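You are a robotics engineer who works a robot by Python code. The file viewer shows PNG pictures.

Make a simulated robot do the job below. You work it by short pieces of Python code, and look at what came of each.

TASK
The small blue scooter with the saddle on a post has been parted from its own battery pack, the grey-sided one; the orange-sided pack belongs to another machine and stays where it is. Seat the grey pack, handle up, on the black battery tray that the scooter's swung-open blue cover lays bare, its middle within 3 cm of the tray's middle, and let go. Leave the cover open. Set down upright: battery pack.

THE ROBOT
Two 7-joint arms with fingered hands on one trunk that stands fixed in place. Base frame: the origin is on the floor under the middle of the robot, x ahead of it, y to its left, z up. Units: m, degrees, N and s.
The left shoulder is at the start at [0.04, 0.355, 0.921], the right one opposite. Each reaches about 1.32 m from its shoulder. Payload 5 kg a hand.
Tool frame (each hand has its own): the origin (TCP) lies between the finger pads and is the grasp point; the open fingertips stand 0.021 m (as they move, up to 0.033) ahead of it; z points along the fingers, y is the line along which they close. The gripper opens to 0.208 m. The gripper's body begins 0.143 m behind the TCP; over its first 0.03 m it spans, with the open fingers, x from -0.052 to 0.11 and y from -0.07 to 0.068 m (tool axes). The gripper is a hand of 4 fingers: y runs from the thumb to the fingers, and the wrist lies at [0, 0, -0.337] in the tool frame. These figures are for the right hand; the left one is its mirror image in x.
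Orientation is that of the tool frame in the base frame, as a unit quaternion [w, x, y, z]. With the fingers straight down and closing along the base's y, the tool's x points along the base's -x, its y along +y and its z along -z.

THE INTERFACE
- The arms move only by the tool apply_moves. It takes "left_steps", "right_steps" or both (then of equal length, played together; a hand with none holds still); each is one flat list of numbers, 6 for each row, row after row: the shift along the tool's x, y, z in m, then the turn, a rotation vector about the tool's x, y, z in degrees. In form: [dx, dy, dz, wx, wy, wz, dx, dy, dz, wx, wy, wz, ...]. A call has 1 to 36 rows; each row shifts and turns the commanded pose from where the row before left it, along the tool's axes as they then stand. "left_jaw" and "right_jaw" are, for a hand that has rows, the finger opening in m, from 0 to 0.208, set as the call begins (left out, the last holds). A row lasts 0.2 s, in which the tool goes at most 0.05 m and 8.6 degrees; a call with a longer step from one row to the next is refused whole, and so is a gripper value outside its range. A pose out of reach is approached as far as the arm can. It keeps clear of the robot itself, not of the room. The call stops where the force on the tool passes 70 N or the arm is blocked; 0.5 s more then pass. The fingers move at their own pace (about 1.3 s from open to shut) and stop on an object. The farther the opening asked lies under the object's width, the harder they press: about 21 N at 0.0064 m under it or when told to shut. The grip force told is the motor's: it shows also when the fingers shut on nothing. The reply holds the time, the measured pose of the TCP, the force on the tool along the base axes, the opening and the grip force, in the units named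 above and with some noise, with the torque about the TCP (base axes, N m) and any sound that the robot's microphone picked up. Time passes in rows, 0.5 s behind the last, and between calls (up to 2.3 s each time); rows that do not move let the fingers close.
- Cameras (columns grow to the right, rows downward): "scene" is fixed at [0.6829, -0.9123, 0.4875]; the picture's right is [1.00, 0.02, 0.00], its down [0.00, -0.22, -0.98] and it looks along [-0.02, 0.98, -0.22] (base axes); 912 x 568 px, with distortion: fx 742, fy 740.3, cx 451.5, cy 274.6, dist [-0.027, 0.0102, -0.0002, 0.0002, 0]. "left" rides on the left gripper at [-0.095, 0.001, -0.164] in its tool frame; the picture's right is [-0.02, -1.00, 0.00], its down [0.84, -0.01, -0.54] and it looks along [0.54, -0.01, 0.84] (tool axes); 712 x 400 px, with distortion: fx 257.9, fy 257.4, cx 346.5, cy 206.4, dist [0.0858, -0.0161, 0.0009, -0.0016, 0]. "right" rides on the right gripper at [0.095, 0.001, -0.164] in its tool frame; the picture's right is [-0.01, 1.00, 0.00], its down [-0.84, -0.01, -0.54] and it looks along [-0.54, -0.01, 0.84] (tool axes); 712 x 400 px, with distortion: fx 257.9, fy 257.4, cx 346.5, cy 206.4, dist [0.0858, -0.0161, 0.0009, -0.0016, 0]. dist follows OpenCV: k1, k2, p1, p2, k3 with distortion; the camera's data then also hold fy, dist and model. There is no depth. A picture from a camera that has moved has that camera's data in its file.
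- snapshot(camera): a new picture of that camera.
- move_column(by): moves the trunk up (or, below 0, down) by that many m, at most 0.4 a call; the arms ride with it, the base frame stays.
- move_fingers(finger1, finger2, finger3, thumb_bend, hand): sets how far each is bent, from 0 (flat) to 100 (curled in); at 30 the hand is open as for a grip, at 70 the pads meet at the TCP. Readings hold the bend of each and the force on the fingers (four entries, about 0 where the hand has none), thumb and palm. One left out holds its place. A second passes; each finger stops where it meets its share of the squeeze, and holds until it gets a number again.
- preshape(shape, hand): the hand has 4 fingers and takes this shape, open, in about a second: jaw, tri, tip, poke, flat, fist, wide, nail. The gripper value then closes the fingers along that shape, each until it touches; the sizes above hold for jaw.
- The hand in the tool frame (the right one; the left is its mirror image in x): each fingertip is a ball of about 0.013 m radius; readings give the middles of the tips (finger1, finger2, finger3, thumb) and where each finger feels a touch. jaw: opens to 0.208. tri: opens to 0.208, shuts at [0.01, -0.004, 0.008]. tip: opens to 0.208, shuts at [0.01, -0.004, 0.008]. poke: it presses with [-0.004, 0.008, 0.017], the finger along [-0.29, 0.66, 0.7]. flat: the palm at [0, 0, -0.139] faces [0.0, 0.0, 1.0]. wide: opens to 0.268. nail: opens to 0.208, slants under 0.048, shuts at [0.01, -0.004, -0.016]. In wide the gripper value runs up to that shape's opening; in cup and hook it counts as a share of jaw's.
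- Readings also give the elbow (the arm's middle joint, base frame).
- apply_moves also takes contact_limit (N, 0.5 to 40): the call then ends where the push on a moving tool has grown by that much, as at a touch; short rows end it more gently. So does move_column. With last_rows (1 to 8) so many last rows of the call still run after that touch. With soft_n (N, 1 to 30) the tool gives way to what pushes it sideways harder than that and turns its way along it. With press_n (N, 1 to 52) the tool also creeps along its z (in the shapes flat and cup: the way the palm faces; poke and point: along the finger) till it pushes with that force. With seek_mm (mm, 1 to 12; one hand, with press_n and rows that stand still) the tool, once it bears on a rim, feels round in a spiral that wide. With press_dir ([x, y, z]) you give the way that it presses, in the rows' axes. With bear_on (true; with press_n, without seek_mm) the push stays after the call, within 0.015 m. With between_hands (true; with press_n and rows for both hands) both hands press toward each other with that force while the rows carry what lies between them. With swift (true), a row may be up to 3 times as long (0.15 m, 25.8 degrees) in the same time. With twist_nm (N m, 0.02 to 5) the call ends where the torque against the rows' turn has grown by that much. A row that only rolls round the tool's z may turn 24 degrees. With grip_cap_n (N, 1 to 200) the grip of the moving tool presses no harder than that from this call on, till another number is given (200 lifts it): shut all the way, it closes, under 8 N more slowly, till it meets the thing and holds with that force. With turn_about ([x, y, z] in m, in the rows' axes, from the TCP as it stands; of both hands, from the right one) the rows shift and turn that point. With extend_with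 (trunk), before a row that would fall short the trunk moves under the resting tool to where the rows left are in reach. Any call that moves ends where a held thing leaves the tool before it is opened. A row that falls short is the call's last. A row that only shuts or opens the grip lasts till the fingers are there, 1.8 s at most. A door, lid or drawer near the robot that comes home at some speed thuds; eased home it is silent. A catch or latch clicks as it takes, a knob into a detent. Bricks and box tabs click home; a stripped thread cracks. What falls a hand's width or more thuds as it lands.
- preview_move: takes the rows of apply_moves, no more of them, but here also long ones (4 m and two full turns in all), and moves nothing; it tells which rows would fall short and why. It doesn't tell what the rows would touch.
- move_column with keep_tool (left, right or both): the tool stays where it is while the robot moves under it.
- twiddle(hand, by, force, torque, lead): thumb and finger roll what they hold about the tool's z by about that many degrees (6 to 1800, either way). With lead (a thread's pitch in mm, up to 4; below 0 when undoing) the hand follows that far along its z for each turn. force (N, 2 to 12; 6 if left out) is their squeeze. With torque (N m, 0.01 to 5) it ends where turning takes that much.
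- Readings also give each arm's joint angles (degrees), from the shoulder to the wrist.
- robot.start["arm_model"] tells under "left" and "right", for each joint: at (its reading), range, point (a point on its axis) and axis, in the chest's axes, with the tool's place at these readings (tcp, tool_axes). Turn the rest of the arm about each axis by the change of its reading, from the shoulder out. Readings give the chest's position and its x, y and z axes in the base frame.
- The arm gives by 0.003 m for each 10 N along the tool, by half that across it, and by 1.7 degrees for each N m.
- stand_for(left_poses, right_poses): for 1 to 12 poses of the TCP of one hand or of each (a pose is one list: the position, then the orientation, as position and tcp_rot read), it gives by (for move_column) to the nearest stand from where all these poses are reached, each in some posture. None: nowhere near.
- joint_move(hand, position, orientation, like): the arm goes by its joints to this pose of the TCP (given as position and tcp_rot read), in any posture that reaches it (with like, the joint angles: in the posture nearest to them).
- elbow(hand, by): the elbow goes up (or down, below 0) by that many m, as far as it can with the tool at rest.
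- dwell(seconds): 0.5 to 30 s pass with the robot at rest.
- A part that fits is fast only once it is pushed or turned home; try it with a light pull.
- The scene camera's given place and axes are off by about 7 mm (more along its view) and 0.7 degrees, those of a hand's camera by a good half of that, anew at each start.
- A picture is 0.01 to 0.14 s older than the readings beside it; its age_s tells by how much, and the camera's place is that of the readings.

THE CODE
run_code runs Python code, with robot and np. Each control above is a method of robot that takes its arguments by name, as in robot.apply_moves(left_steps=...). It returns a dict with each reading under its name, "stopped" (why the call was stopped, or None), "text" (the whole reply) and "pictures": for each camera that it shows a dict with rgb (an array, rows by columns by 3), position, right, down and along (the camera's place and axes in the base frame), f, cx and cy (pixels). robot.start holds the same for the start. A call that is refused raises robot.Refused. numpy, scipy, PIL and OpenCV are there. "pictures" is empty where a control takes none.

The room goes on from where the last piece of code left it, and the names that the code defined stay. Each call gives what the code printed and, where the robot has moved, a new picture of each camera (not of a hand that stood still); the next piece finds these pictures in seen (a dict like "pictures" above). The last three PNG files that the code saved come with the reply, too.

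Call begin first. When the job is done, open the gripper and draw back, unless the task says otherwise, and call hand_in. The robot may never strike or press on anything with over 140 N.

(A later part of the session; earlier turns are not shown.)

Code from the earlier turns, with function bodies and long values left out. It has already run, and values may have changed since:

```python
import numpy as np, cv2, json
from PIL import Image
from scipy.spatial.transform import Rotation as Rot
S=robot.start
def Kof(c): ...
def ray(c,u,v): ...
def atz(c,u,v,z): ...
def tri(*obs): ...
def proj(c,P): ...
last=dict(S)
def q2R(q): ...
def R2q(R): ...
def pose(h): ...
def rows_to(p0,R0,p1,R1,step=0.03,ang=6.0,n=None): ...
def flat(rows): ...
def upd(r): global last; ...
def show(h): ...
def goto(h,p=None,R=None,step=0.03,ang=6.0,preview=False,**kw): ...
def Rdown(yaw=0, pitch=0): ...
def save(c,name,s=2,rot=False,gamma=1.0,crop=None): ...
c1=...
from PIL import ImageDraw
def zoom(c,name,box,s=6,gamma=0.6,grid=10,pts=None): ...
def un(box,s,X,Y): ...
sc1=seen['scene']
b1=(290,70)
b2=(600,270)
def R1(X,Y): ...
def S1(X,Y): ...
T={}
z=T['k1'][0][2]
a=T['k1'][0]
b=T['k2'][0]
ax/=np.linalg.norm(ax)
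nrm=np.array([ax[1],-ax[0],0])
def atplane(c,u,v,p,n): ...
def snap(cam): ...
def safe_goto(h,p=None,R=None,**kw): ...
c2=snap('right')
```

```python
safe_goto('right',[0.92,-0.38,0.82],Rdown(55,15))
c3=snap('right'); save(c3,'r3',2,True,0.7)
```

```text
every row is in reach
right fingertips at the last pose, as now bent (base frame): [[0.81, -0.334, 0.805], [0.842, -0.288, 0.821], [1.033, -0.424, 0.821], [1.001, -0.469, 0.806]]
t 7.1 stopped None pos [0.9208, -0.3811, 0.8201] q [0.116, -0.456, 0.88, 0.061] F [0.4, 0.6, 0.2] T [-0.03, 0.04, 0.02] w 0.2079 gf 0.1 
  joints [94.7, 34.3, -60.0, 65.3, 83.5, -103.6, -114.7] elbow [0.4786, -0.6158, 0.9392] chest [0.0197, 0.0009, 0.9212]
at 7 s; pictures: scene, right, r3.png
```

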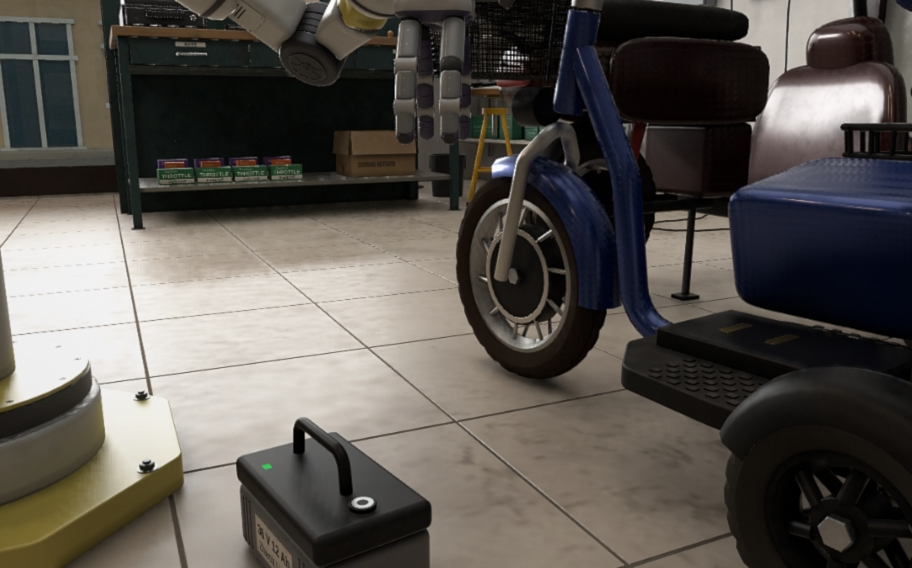

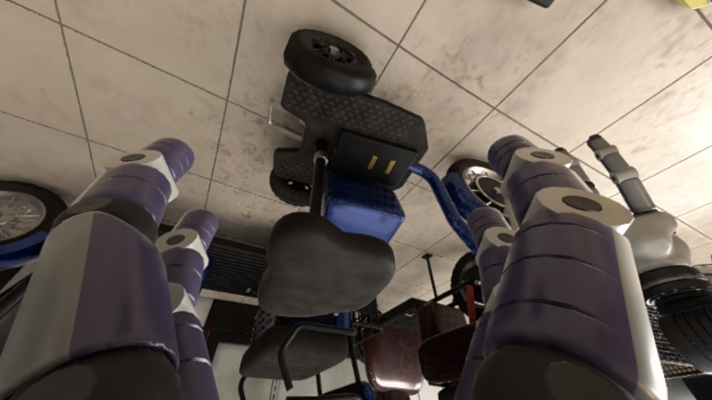

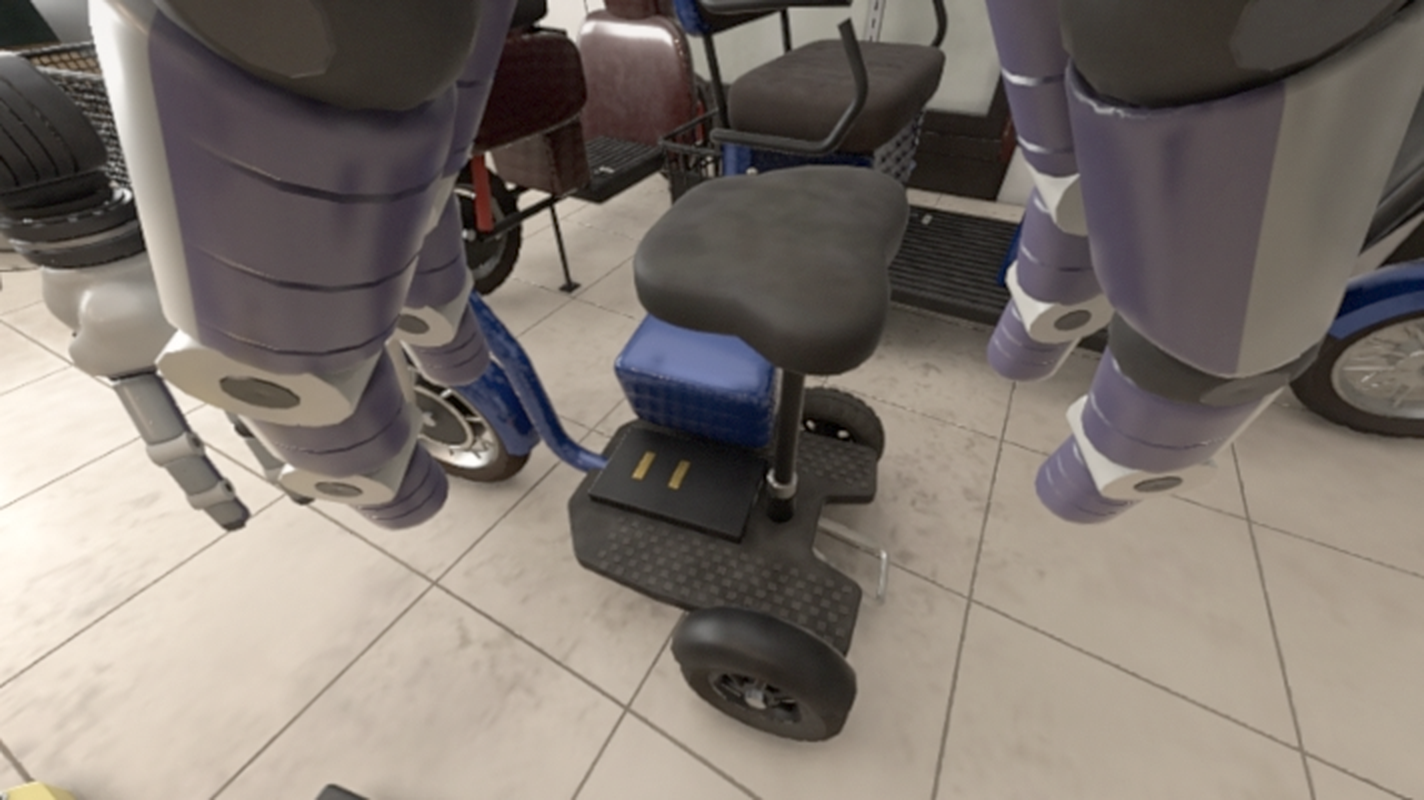

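```python
ax=np.array([np.cos(np.radians(125)),np.sin(np.radians(125)),0]);nn=np.array([ax[1],-ax[0],0]);C=np.array([1.115,0.045,0])
def loc(p): return np.array([(p-C)@ax,(p-C)@nn,p[2]])
def glob(a,n,z): return C+a*ax+n*nn+np.array([0,0,z])
for X,Y in [(636,265),(650,305),(690,325),(740,338),(780,365),(820,375),(860,360),(885,310),(890,265),(908,210),(880,172),(800,168),(700,185),(655,225)]:
    print((X,Y),loc(atz(c3,711.5-X/2,399.5-Y/2,0.69)))
for n,(X,Y) in dict(nose=(803,420),under=(900,460),top=(920,380),grip=(622,262),hub=(545,248)).items():
    print(n,loc(atplane(c2,711.5-X/2,399.5-Y/2,C,nn)))
zoom(c3,'z1',(300,100,440,240),8,0.55)
```

```text
(636, 265) [-0.0348 -0.1157  0.69  ]
(650, 305) [-0.0795 -0.1768  0.69  ]
(690, 325) [-0.1258 -0.1938  0.69  ]
(740, 338) [-0.1729 -0.1976  0.69  ]
(780, 365) [-0.214 -0.221  0.69 ]
(820, 375) [-0.2463 -0.2228  0.69  ]
(860, 360) [-0.2725 -0.1948  0.69  ]
(885, 310) [-0.2824 -0.1177  0.69  ]
(890, 265) [-0.2771 -0.036   0.69  ]
(908, 210) [-0.2814  0.0985  0.69  ]
(880, 172) [-0.235   0.2073  0.69  ]
(800, 168) [-0.1301  0.1921  0.69  ]
(700, 185) [-0.0211  0.0959  0.69  ]
(655, 225) [-0.0147 -0.0274  0.69  ]
nose [-0.0237  0.      0.6854]
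under [-0.1409 -0.      0.6347]
top [-0.1676 -0.      0.7336]
grip [ 0.2217 -0.      0.9085]
hub [0.336  0.     0.9349]
at 7 s; pictures: z1.png
```

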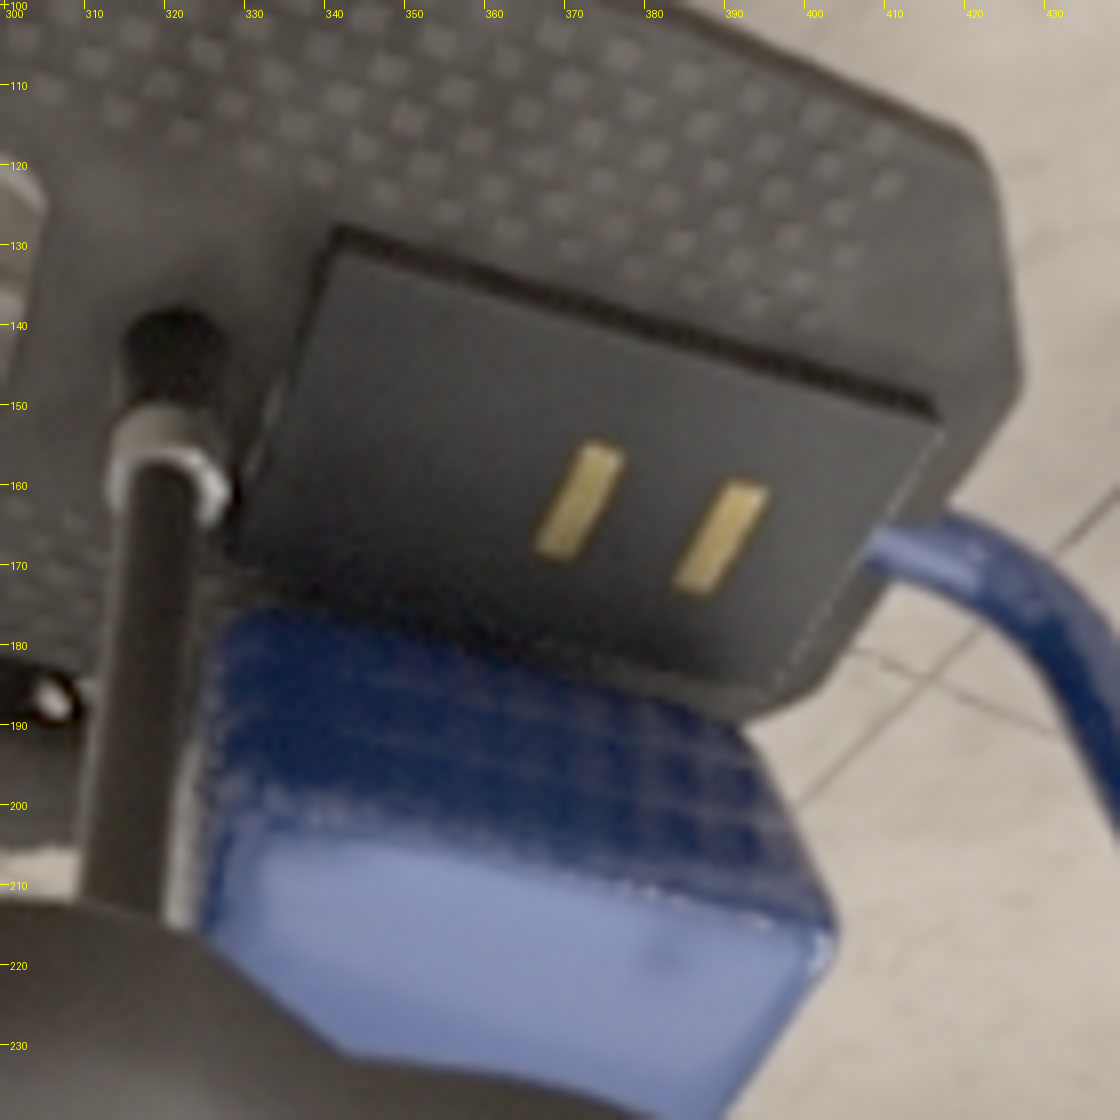

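```python
b3=(300,100)
def R3(X,Y): return (c3,)+un(b3,8,X,Y)
obs=dict(nf=[R1(1052,370),R3(943,424)],ff=[R1(1070,612),R3(778,690)],nr=[R1(352,537),R3(338,246)],k1=[R1(888,545),R3(721,538)],k2=[R1(725,580),R3(580,501)],cover=[R1(1130,955),R3(830,935)])
for k,o in obs.items():
    p,e=tri(*o); print(k,p,loc(p),e)
def Rg(tn=0,ta=0,yaw=-55):
    # hand down with y along nn; tn: fingers swung toward +nn (wrist to near side); ta: fingers swung toward the rear (wrist to the front)
    return Rot.from_rotvec(-ax*np.radians(tn))*Rot.from_rotvec(-nn*np.radians(-ta))*Rdown(yaw,0)
for tn,ta in [(30,0),(0,20),(25,15)]:
    R=Rg(tn,ta); print(tn,ta,R.as_matrix().T, 'wrist',loc(glob(0,0,0.335)+R.apply([0,0,-0.337])))
    print(robot.stand_for(right_poses=[list(glob(0,0,0.335))+R2q(R),[0.535,-0.165,0.13]+R2q(R)])['text'])
```

```text
nf [0.9576 0.1046 0.1995] [ 0.1392 -0.0948  0.1995] [0.0022, 0.0022]
ff [1.0877 0.197  0.207 ] [0.1402 0.0648 0.207 ] [0.0015, 0.0015]
nr [ 1.1205 -0.1226  0.1969] [-0.1405 -0.0916  0.1969] [0.0012, 0.0012]
k1 [1.065  0.0978 0.2035] [ 0.0719 -0.0106  0.2035] [0.0006, 0.0006]
k2 [1.1068 0.0425 0.2016] [ 0.0027 -0.0081  0.2016] [0.0006, 0.0006]
cover [1.0836 0.1923 0.3729] [0.1387 0.0588 0.3729] [0.0037, 0.0037]
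30 0 [[-0.5736  0.8192  0.    ]
 [ 0.7094  0.4967  0.5   ]
 [ 0.4096  0.2868 -0.866 ]] wrist [-0.     -0.1685  0.6269]
by: None
0 20 [[-0.539   0.7698  0.342 ]
 [ 0.8192  0.5736  0.    ]
 [-0.1962  0.2802 -0.9397]] wrist [-0.1153 -0.      0.6517]
by: None
25 15 [[-0.6436  0.7285  0.2346]
 [ 0.7424  0.5198  0.4226]
 [ 0.1859  0.4462 -0.8754]] wrist [-0.0872 -0.1376  0.63  ]
by: None
at 7 s; pictures: scene
```

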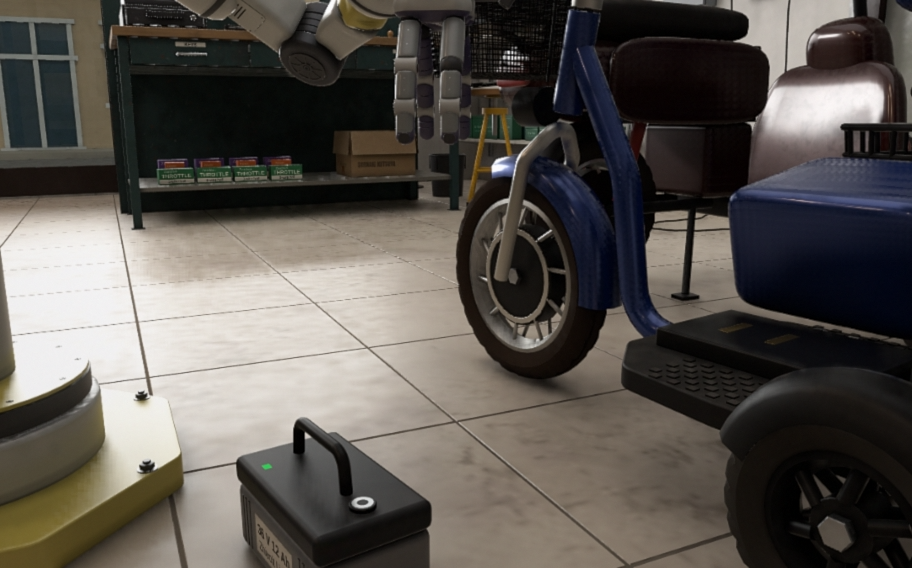

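```python
C=np.array([1.107,0.041,0])
def Rg(tn=0,ta=0,yaw=-55):
    return Rot.from_rotvec(-ax*np.radians(tn))*Rot.from_rotvec(-nn*np.radians(ta))*Rdown(yaw,0)
for h in ('right','left'):
  for yaw in (-55,125):
    for tn,ta in [(0,0),(20,0),(30,0),(40,0),(50,0),(25,15),(35,15)]:
        R=Rg(tn,ta,yaw)
        a=robot.stand_for(**{h+'_poses':[list(map(float,glob(0,0,0.345)))+R2q(R)]})['text']
        b=robot.stand_for(**{h+'_poses':[[0.535,-0.165,0.13]+R2q(R)]})['text']
        print(h,yaw,tn,ta,'wrist',loc(glob(0,0,0.345)+R.apply([0,0,-0.337])),'place',a,'pick',b)
```

```text
right -55 0 0 wrist [0.    0.    0.682] place by: None pick by: 0.0
right -55 20 0 wrist [ 0.     -0.1153  0.6617] place by: None pick by: 0.0
right -55 30 0 wrist [-0.     -0.1685  0.6369] place by: -0.3 pick by: 0.0
right -55 40 0 wrist [ 0.     -0.2166  0.6032] place by: -0.3 pick by: 0.0
right -55 50 0 wrist [-0.     -0.2582  0.5616] place by: -0.3 pick by: 0.0
right -55 25 15 wrist [ 0.0872 -0.1376  0.64  ] place by: -0.3 pick by: 0.0
right -55 35 15 wrist [ 0.0872 -0.1867  0.6116] place by: -0.3 pick by: 0.0
right 125 0 0 wrist [0.    0.    0.682] place by: None pick by: 0.0
right 125 20 0 wrist [ 0.     -0.1153  0.6617] place by: None pick by: 0.0
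right 125 30 0 wrist [ 0.     -0.1685  0.6369] place by: -0.3 pick by: 0.0
right 125 40 0 wrist [ 0.     -0.2166  0.6032] place by: -0.3 pick by: 0.0
right 125 50 0 wrist [-0.     -0.2582  0.5616] place by: -0.3 pick by: 0.0
right 125 25 15 wrist [ 0.0872 -0.1376  0.64  ] place by: -0.3 pick by: 0.0
right 125 35 15 wrist [ 0.0872 -0.1867  0.6116] place by: -0.3 pick by: 0.0
left -55 0 0 wrist [0.    0.    0.682] place by: None pick by: -0.1
left -55 20 0 wrist [ 0.     -0.1153  0.6617] place by: None pick by: -0.1
left -55 30 0 wrist [-0.     -0.1685  0.6369] place by: -0.3 pick by: -0.2
left -55 40 0 wrist [ 0.     -0.2166  0.6032] place by: -0.3 pick by: -0.1
left -55 50 0 wrist [-0.     -0.2582  0.5616] place by: -0.3 pick by: None
left -55 25 15 wrist [ 0.0872 -0.1376  0.64  ] place by: -0.3 pick by: -0.1
left -55 35 15 wrist [ 0.0872 -0.1867  0.6116] place by: -0.3 pick by: -0.1
left 125 0 0 wrist [0.    0.    0.682] place by: None pick by: -0.1
left 125 20 0 wrist [ 0.     -0.1153  0.6617] place by: None pick by: -0.1
left 125 30 0 wrist [ 0.     -0.1685  0.6369] place by: -0.3 pick by: -0.2
left 125 40 0 wrist [ 0.     -0.2166  0.6032] place by: -0.3 pick by: -0.1
left 125 50 0 wrist [-0.     -0.2582  0.5616] place by: -0.3 pick by: None
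left 125 25 15 wrist [ 0.0872 -0.1376  0.64  ] place by: -0.3 pick by: -0.1
left 125 35 15 wrist [ 0.0872 -0.1867  0.6116] place by: -0.3 pick by: -0.1
at 7 s; pictures: scene
```

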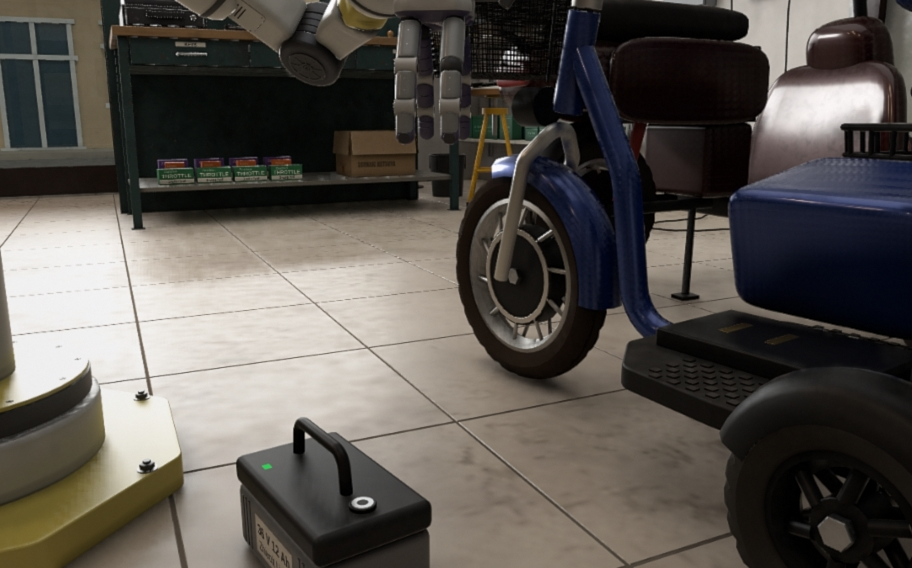

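```python
safe_goto('right',[0.66,-0.28,0.62],Rdown(88,50))
c4=snap('right'); save(c4,'r4',2,True,0.7)
```

```text
every row is in reach
right fingertips at the last pose, as now bent (base frame): [[0.542, -0.287, 0.593], [0.544, -0.25, 0.637], [0.778, -0.259, 0.638], [0.776, -0.296, 0.593]]
t 10.1 stopped None pos [0.6603, -0.2798, 0.621] q [0.306, -0.628, 0.653, 0.291] F [-0.4, 0.5, 0.1] T [-0.02, 0.02, -0.05] w 0.2079 gf 0.0 
  joints [50.5, 60.2, -43.0, 107.3, 111.4, -70.4, -144.0] elbow [0.2563, -0.7851, 0.7482] chest [0.0196, 0.0, 0.9227]
at 10 s; pictures: scene, right, r4.png
```

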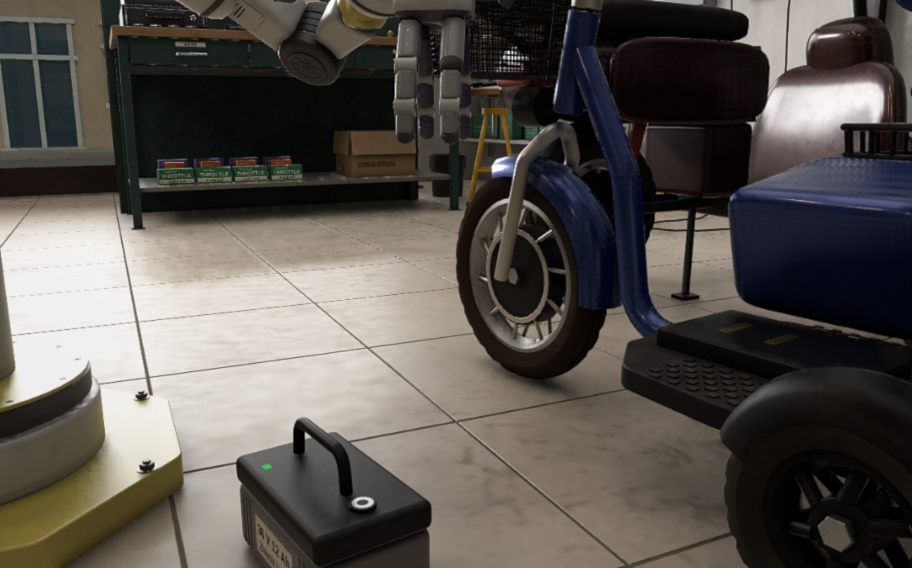

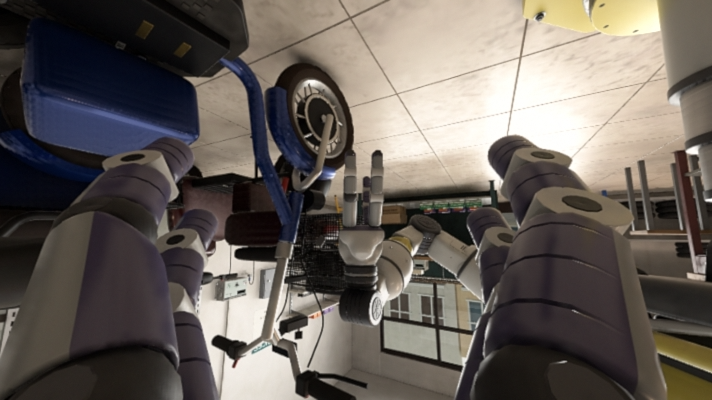

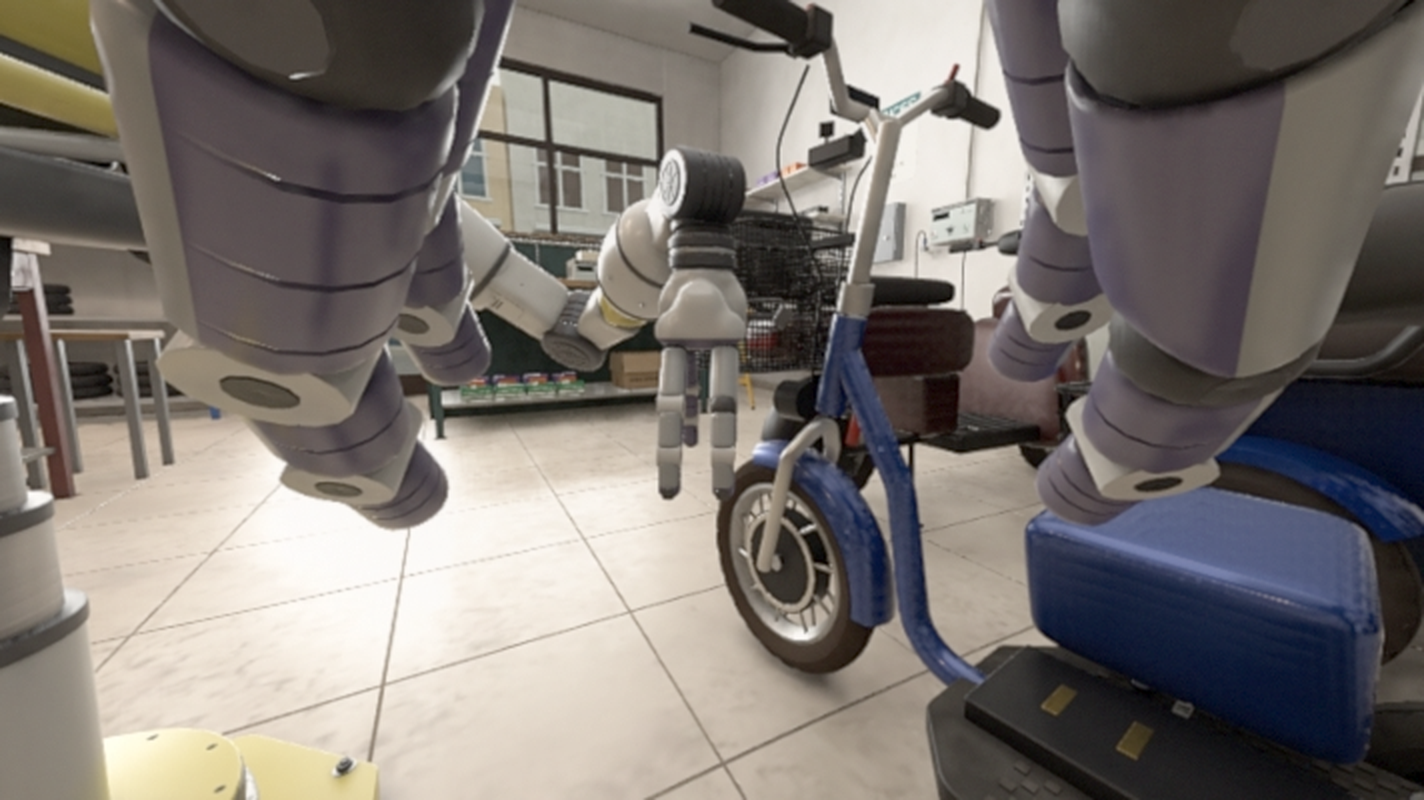

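```python
pl,Rl=pose('left')
safe_goto('left',[0.54,0.24,0.43],Rl)
safe_goto('right',[0.66,-0.36,0.33],Rdown(0,0))
safe_goto('right',[0.66,-0.36,0.33],Rdown(-88,0))
```

```text
every row is in reach
left fingertips at the last pose, as now bent (base frame): [[0.577, 0.354, 0.422], [0.52, 0.358, 0.422], [0.503, 0.125, 0.422], [0.561, 0.12, 0.422]]
t 11.4 stopped None pos [0.5405, 0.2396, 0.4296] q [0.005, 0.037, 0.999, -0.001] F [0.1, 0.1, 0.0] T [-0.01, -0.03, -0.03] w 0.2079 gf 0.1 
  joints [52.2, 40.4, -60.7, 123.2, 62.4, -105.1, 156.5] elbow [0.3541, 0.6625, 0.6571] chest [0.0197, -0.0001, 0.9224]
every row is in reach
right fingertips at the last pose, as now bent (base frame): [[0.63, -0.242, 0.321], [0.688, -0.241, 0.321], [0.689, -0.475, 0.321], [0.631, -0.476, 0.321]]
t 15.3 stopped None pos [0.6596, -0.3597, 0.329] q [-0.001, -0.001, 1.0, 0.003] F [0.8, 0.8, 0.1] T [-0.04, 0.01, -0.03] w 0.2079 gf 0.1 
  joints [52.5, 45.9, -63.1, 102.5, 62.1, -90.5, -40.5] elbow [0.3325, -0.6972, 0.6785] chest [0.0196, 0.0, 0.9225]
every row is in reach
right fingertips at the last pose, as now bent (base frame): [[0.776, -0.325, 0.322], [0.778, -0.383, 0.323], [0.544, -0.392, 0.322], [0.542, -0.334, 0.322]]
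t 19.4 stopped None pos [0.6595, -0.3593, 0.3305] q [0.005, 0.694, 0.72, 0.0] F [-0.1, 0.0, -0.6] T [0.03, 0.0, 0.03] w 0.2079 gf 0.0 
  joints [44.1, 41.8, -51.0, 103.2, 55.1, -97.6, 44.0] elbow [0.3122, -0.6735, 0.6267] chest [0.0203, 0.0007, 0.9219]
at 19 s; pictures: scene, right, left
```

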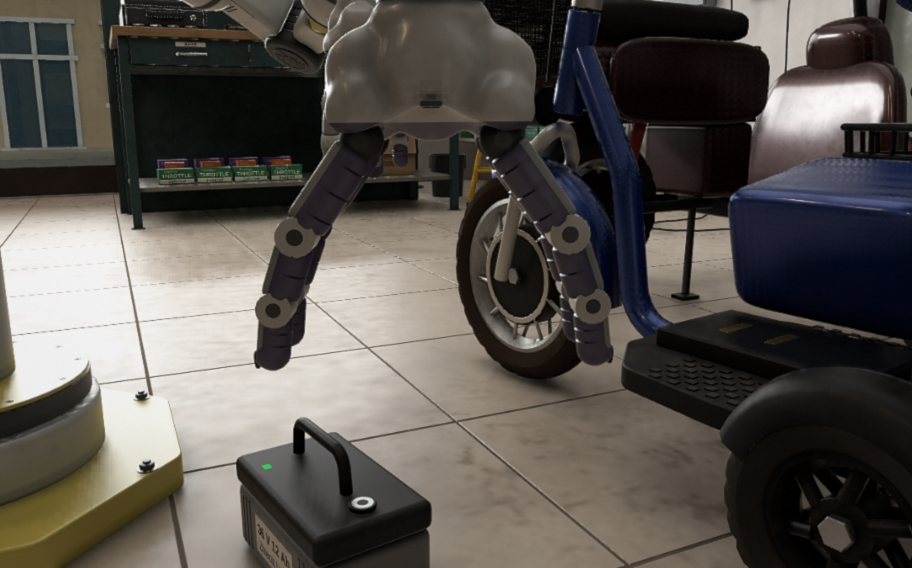

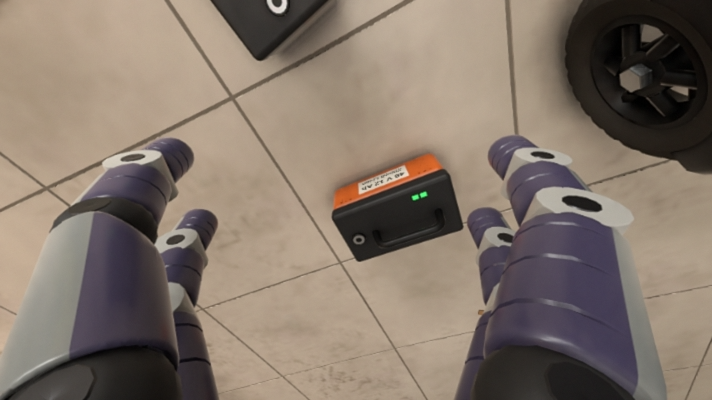

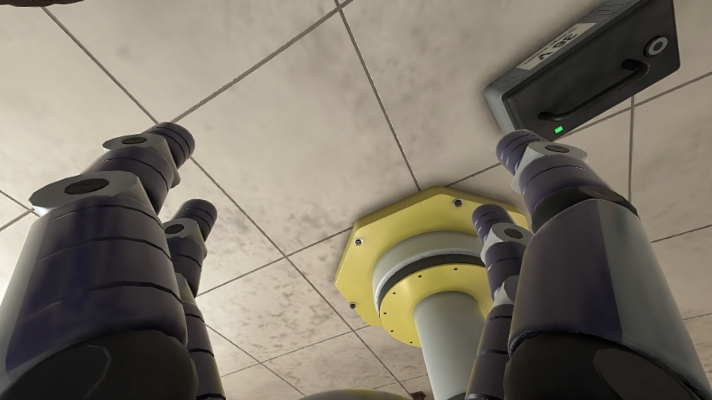

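```python
def jaw(h,w,n=1,**kw):
    return upd(robot.apply_moves(**{h+'_steps':[0.]*6*n,h+'_jaw':w},**kw))
def fing(h='right'):
    print('w',last[h+'_gripper_width'],'gf',last[h+'_gripper_force'],'bend',last[h+'_bend'],'ff',last[h+'_finger forces'],'tips',last[h+'_fingertips'])
ims=[];fs=[]
def grab():
    c=snap('scene'); fs.append(c); ims.append((255*(c['rgb'][100:420,290:580]/255.)**0.65).astype(np.uint8)); fing()
for w in (0.07,0.035,0.0):
    jaw('right',w); grab()
jaw('right',0.1)
upd(robot.move_fingers(finger1=35,finger2=35,finger3=80,thumb_bend=80,hand='right')); grab()
upd(robot.move_fingers(finger1=35,finger2=35,finger3=100,thumb_bend=100,hand='right')); grab()
upd(robot.move_fingers(finger1=35,finger2=35,finger3=35,thumb_bend=35,hand='right'))
upd(robot.move_fingers(finger1=85,finger2=85,hand='right')); grab()
M=np.vstack([np.hstack(ims[:3]),np.hstack(ims[3:])]); Image.fromarray(M).resize((M.shape[1]*2,M.shape[0]*2),Image.LANCZOS).save('fingers.png')
jaw('right',0.208,3); fing()
```

```text
w 0.0706 gf 0.1 bend [57.0, 57.0, 57.0, 56.0] ff [0.0, 0.0, 0.1, 0.0, 0.0, 0.0] tips [[0.0286, 0.0472, 0.0084], [-0.0293, 0.047, 0.0085], [-0.0294, -0.047, 0.0078], [0.0292, -0.0478, 0.0082]]
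w 0.033 gf 0.1 bend [66.0, 66.0, 66.0, 64.0] ff [0.0, 0.0, 0.0, 0.1, 0.1, 0.0] tips [[0.029, 0.0246, 0.0074], [-0.0295, 0.0243, 0.0067], [-0.0291, -0.0244, 0.0065], [0.0285, -0.0263, 0.0068]]
w 0.0002 gf 21.0 bend [71.0, 71.0, 70.0, 70.0] ff [0.0, 0.0, 0.0, 0.0, 0.0, 0.0] tips [[0.0286, 0.0099, 0.0089], [-0.0284, 0.0097, 0.0078], [-0.0293, -0.0124, 0.0081], [0.0286, -0.0109, 0.0079]]
w 0.0899 gf 0.1 bend [39.0, 39.0, 66.0, 67.0] ff [0.0, 0.0, 0.0, 0.0, 0.0, 0.1] tips [[0.0292, 0.0935, 0.0081], [-0.0293, 0.0925, 0.0072], [-0.0291, -0.0253, 0.0019], [0.0291, -0.0126, 0.0021]]
w 0.0647 gf 0.1 bend [35.0, 35.0, 80.0, 100.0] ff [0.0, 0.0, 0.1, 0.0, 0.0, 0.1] tips [[0.0299, 0.1027, 0.0079], [-0.0289, 0.1037, 0.0084], [-0.0297, 0.011, -0.0176], [0.0292, 0.0462, -0.047]]
w 0.1233 gf 0.0 bend [50.0, 50.0, 51.0, 53.0] ff [0.0, 0.1, 0.0, 0.1, 0.0, 0.0] tips [[0.0293, 0.0643, 0.012], [-0.0287, 0.0636, 0.0121], [-0.0292, -0.0611, 0.0091], [0.0284, -0.0741, 0.0131]]
w 0.2075 gf 0.0 bend [30.0, 30.0, 30.0, 30.0] ff [0.1, 0.0, 0.0, 0.0, 0.1, 0.1] tips [[0.0286, 0.1168, 0.008], [-0.0296, 0.1166, 0.0076], [-0.0288, -0.1166, 0.0084], [0.0292, -0.1172, 0.0091]]
at 34 s; pictures: scene, fingers.png
```

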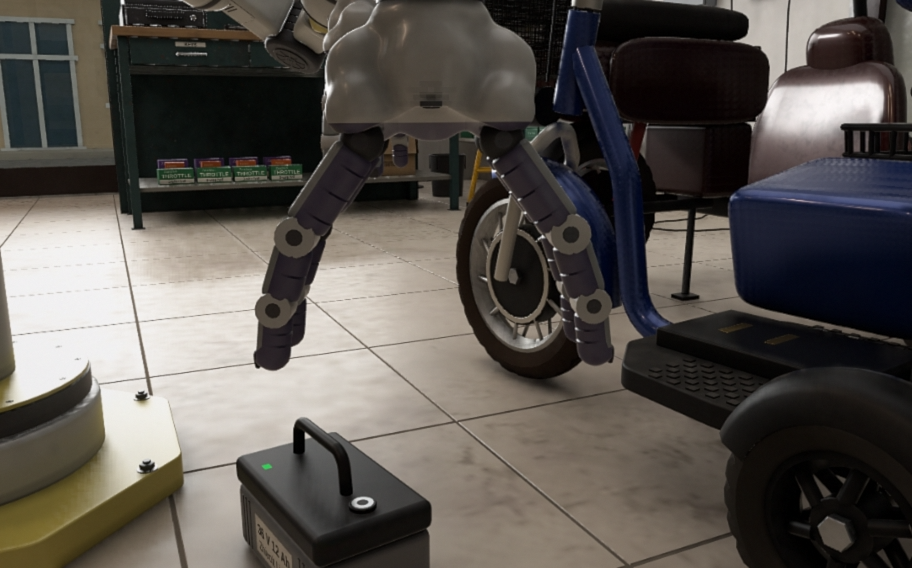

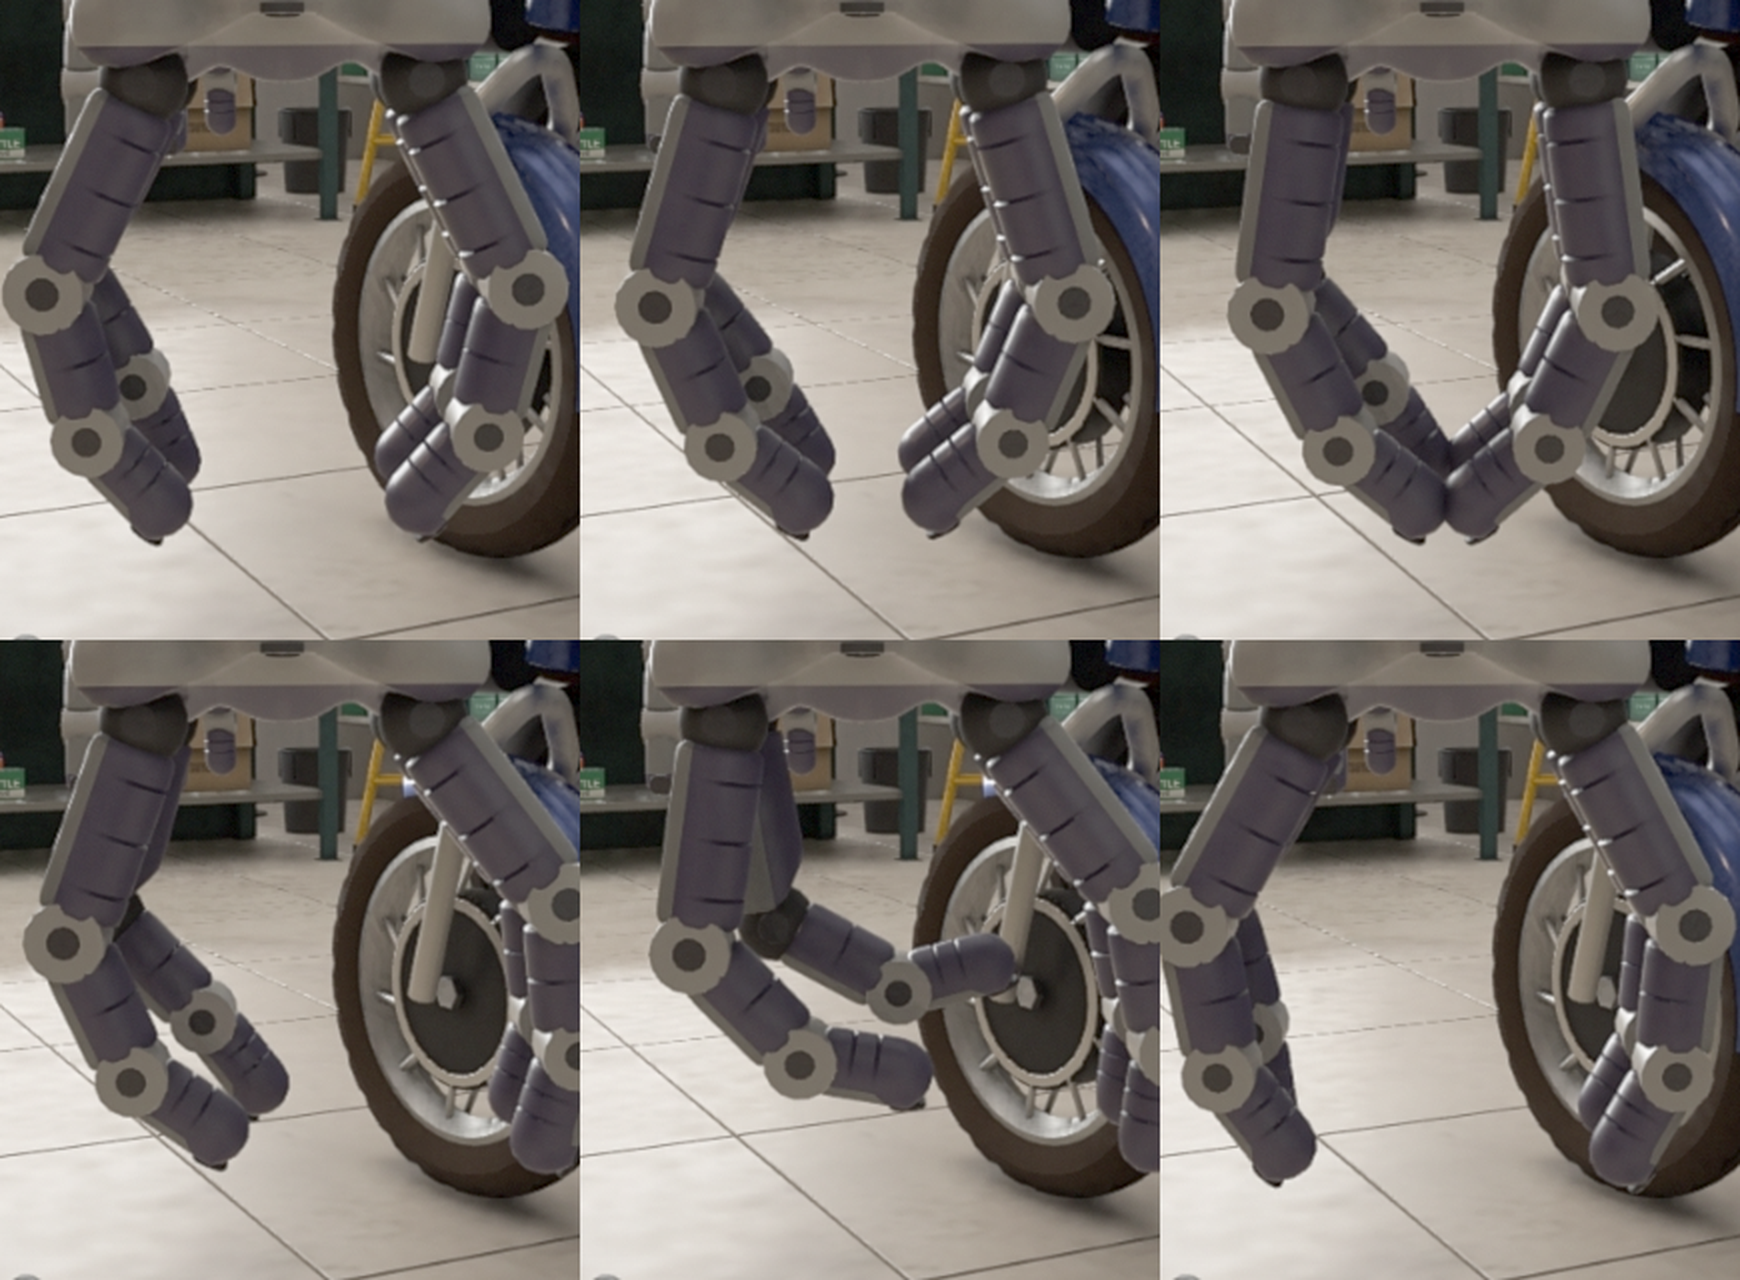

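```python
views=[(dict(S['pictures']['right']),np.array(S['right_position']),q2R(S['right_tcp_rot']))]
def view(h='right'):
    c=snap(h); p,R=pose(h); return (c,p,R)
Pk=np.array([0.532,-0.163,0.135])
safe_goto('right',Pk+[0,0,0.13],Rdown(-55,0))
vA=view(); save(vA[0],'vA',2,False,0.6)
safe_goto('right',Pk-0.07*nn+[0,0,0.09],Rdown(35,15))
vB=view(); save(vB[0],'vB',2,False,0.6)
```

```text
every row is in reach
right fingertips at the last pose, as now bent (base frame): [[0.611, -0.071, 0.259], [0.644, -0.119, 0.258], [0.453, -0.253, 0.258], [0.419, -0.206, 0.258]]
t 35.9 stopped None pos [0.5323, -0.1623, 0.2677] q [0.001, 0.461, 0.888, 0.001] F [0.1, -0.4, 0.4] T [0.0, 0.03, -0.02] w 0.2075 gf 0.1 
  joints [42.0, 30.8, -66.0, 111.4, 46.5, -97.4, 32.7] elbow [0.3282, -0.5861, 0.571] chest [0.0204, 0.0007, 0.9217]
every row is in reach
right fingertips at the last pose, as now bent (base frame): [[0.386, -0.121, 0.21], [0.432, -0.089, 0.225], [0.566, -0.281, 0.223], [0.52, -0.313, 0.207]]
t 39.5 stopped None pos [0.4728, -0.2012, 0.225] q [0.123, -0.299, 0.945, 0.04] F [-0.3, 0.6, 0.4] T [0.03, 0.0, -0.01] w 0.2075 gf 0.0 
  joints [49.4, 46.9, -90.6, 123.6, 34.2, -69.9, -41.4] elbow [0.3067, -0.7035, 0.6579] chest [0.0207, -0.0003, 0.9232]
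at 39 s; pictures: scene, right, vA.png, vB.png
```

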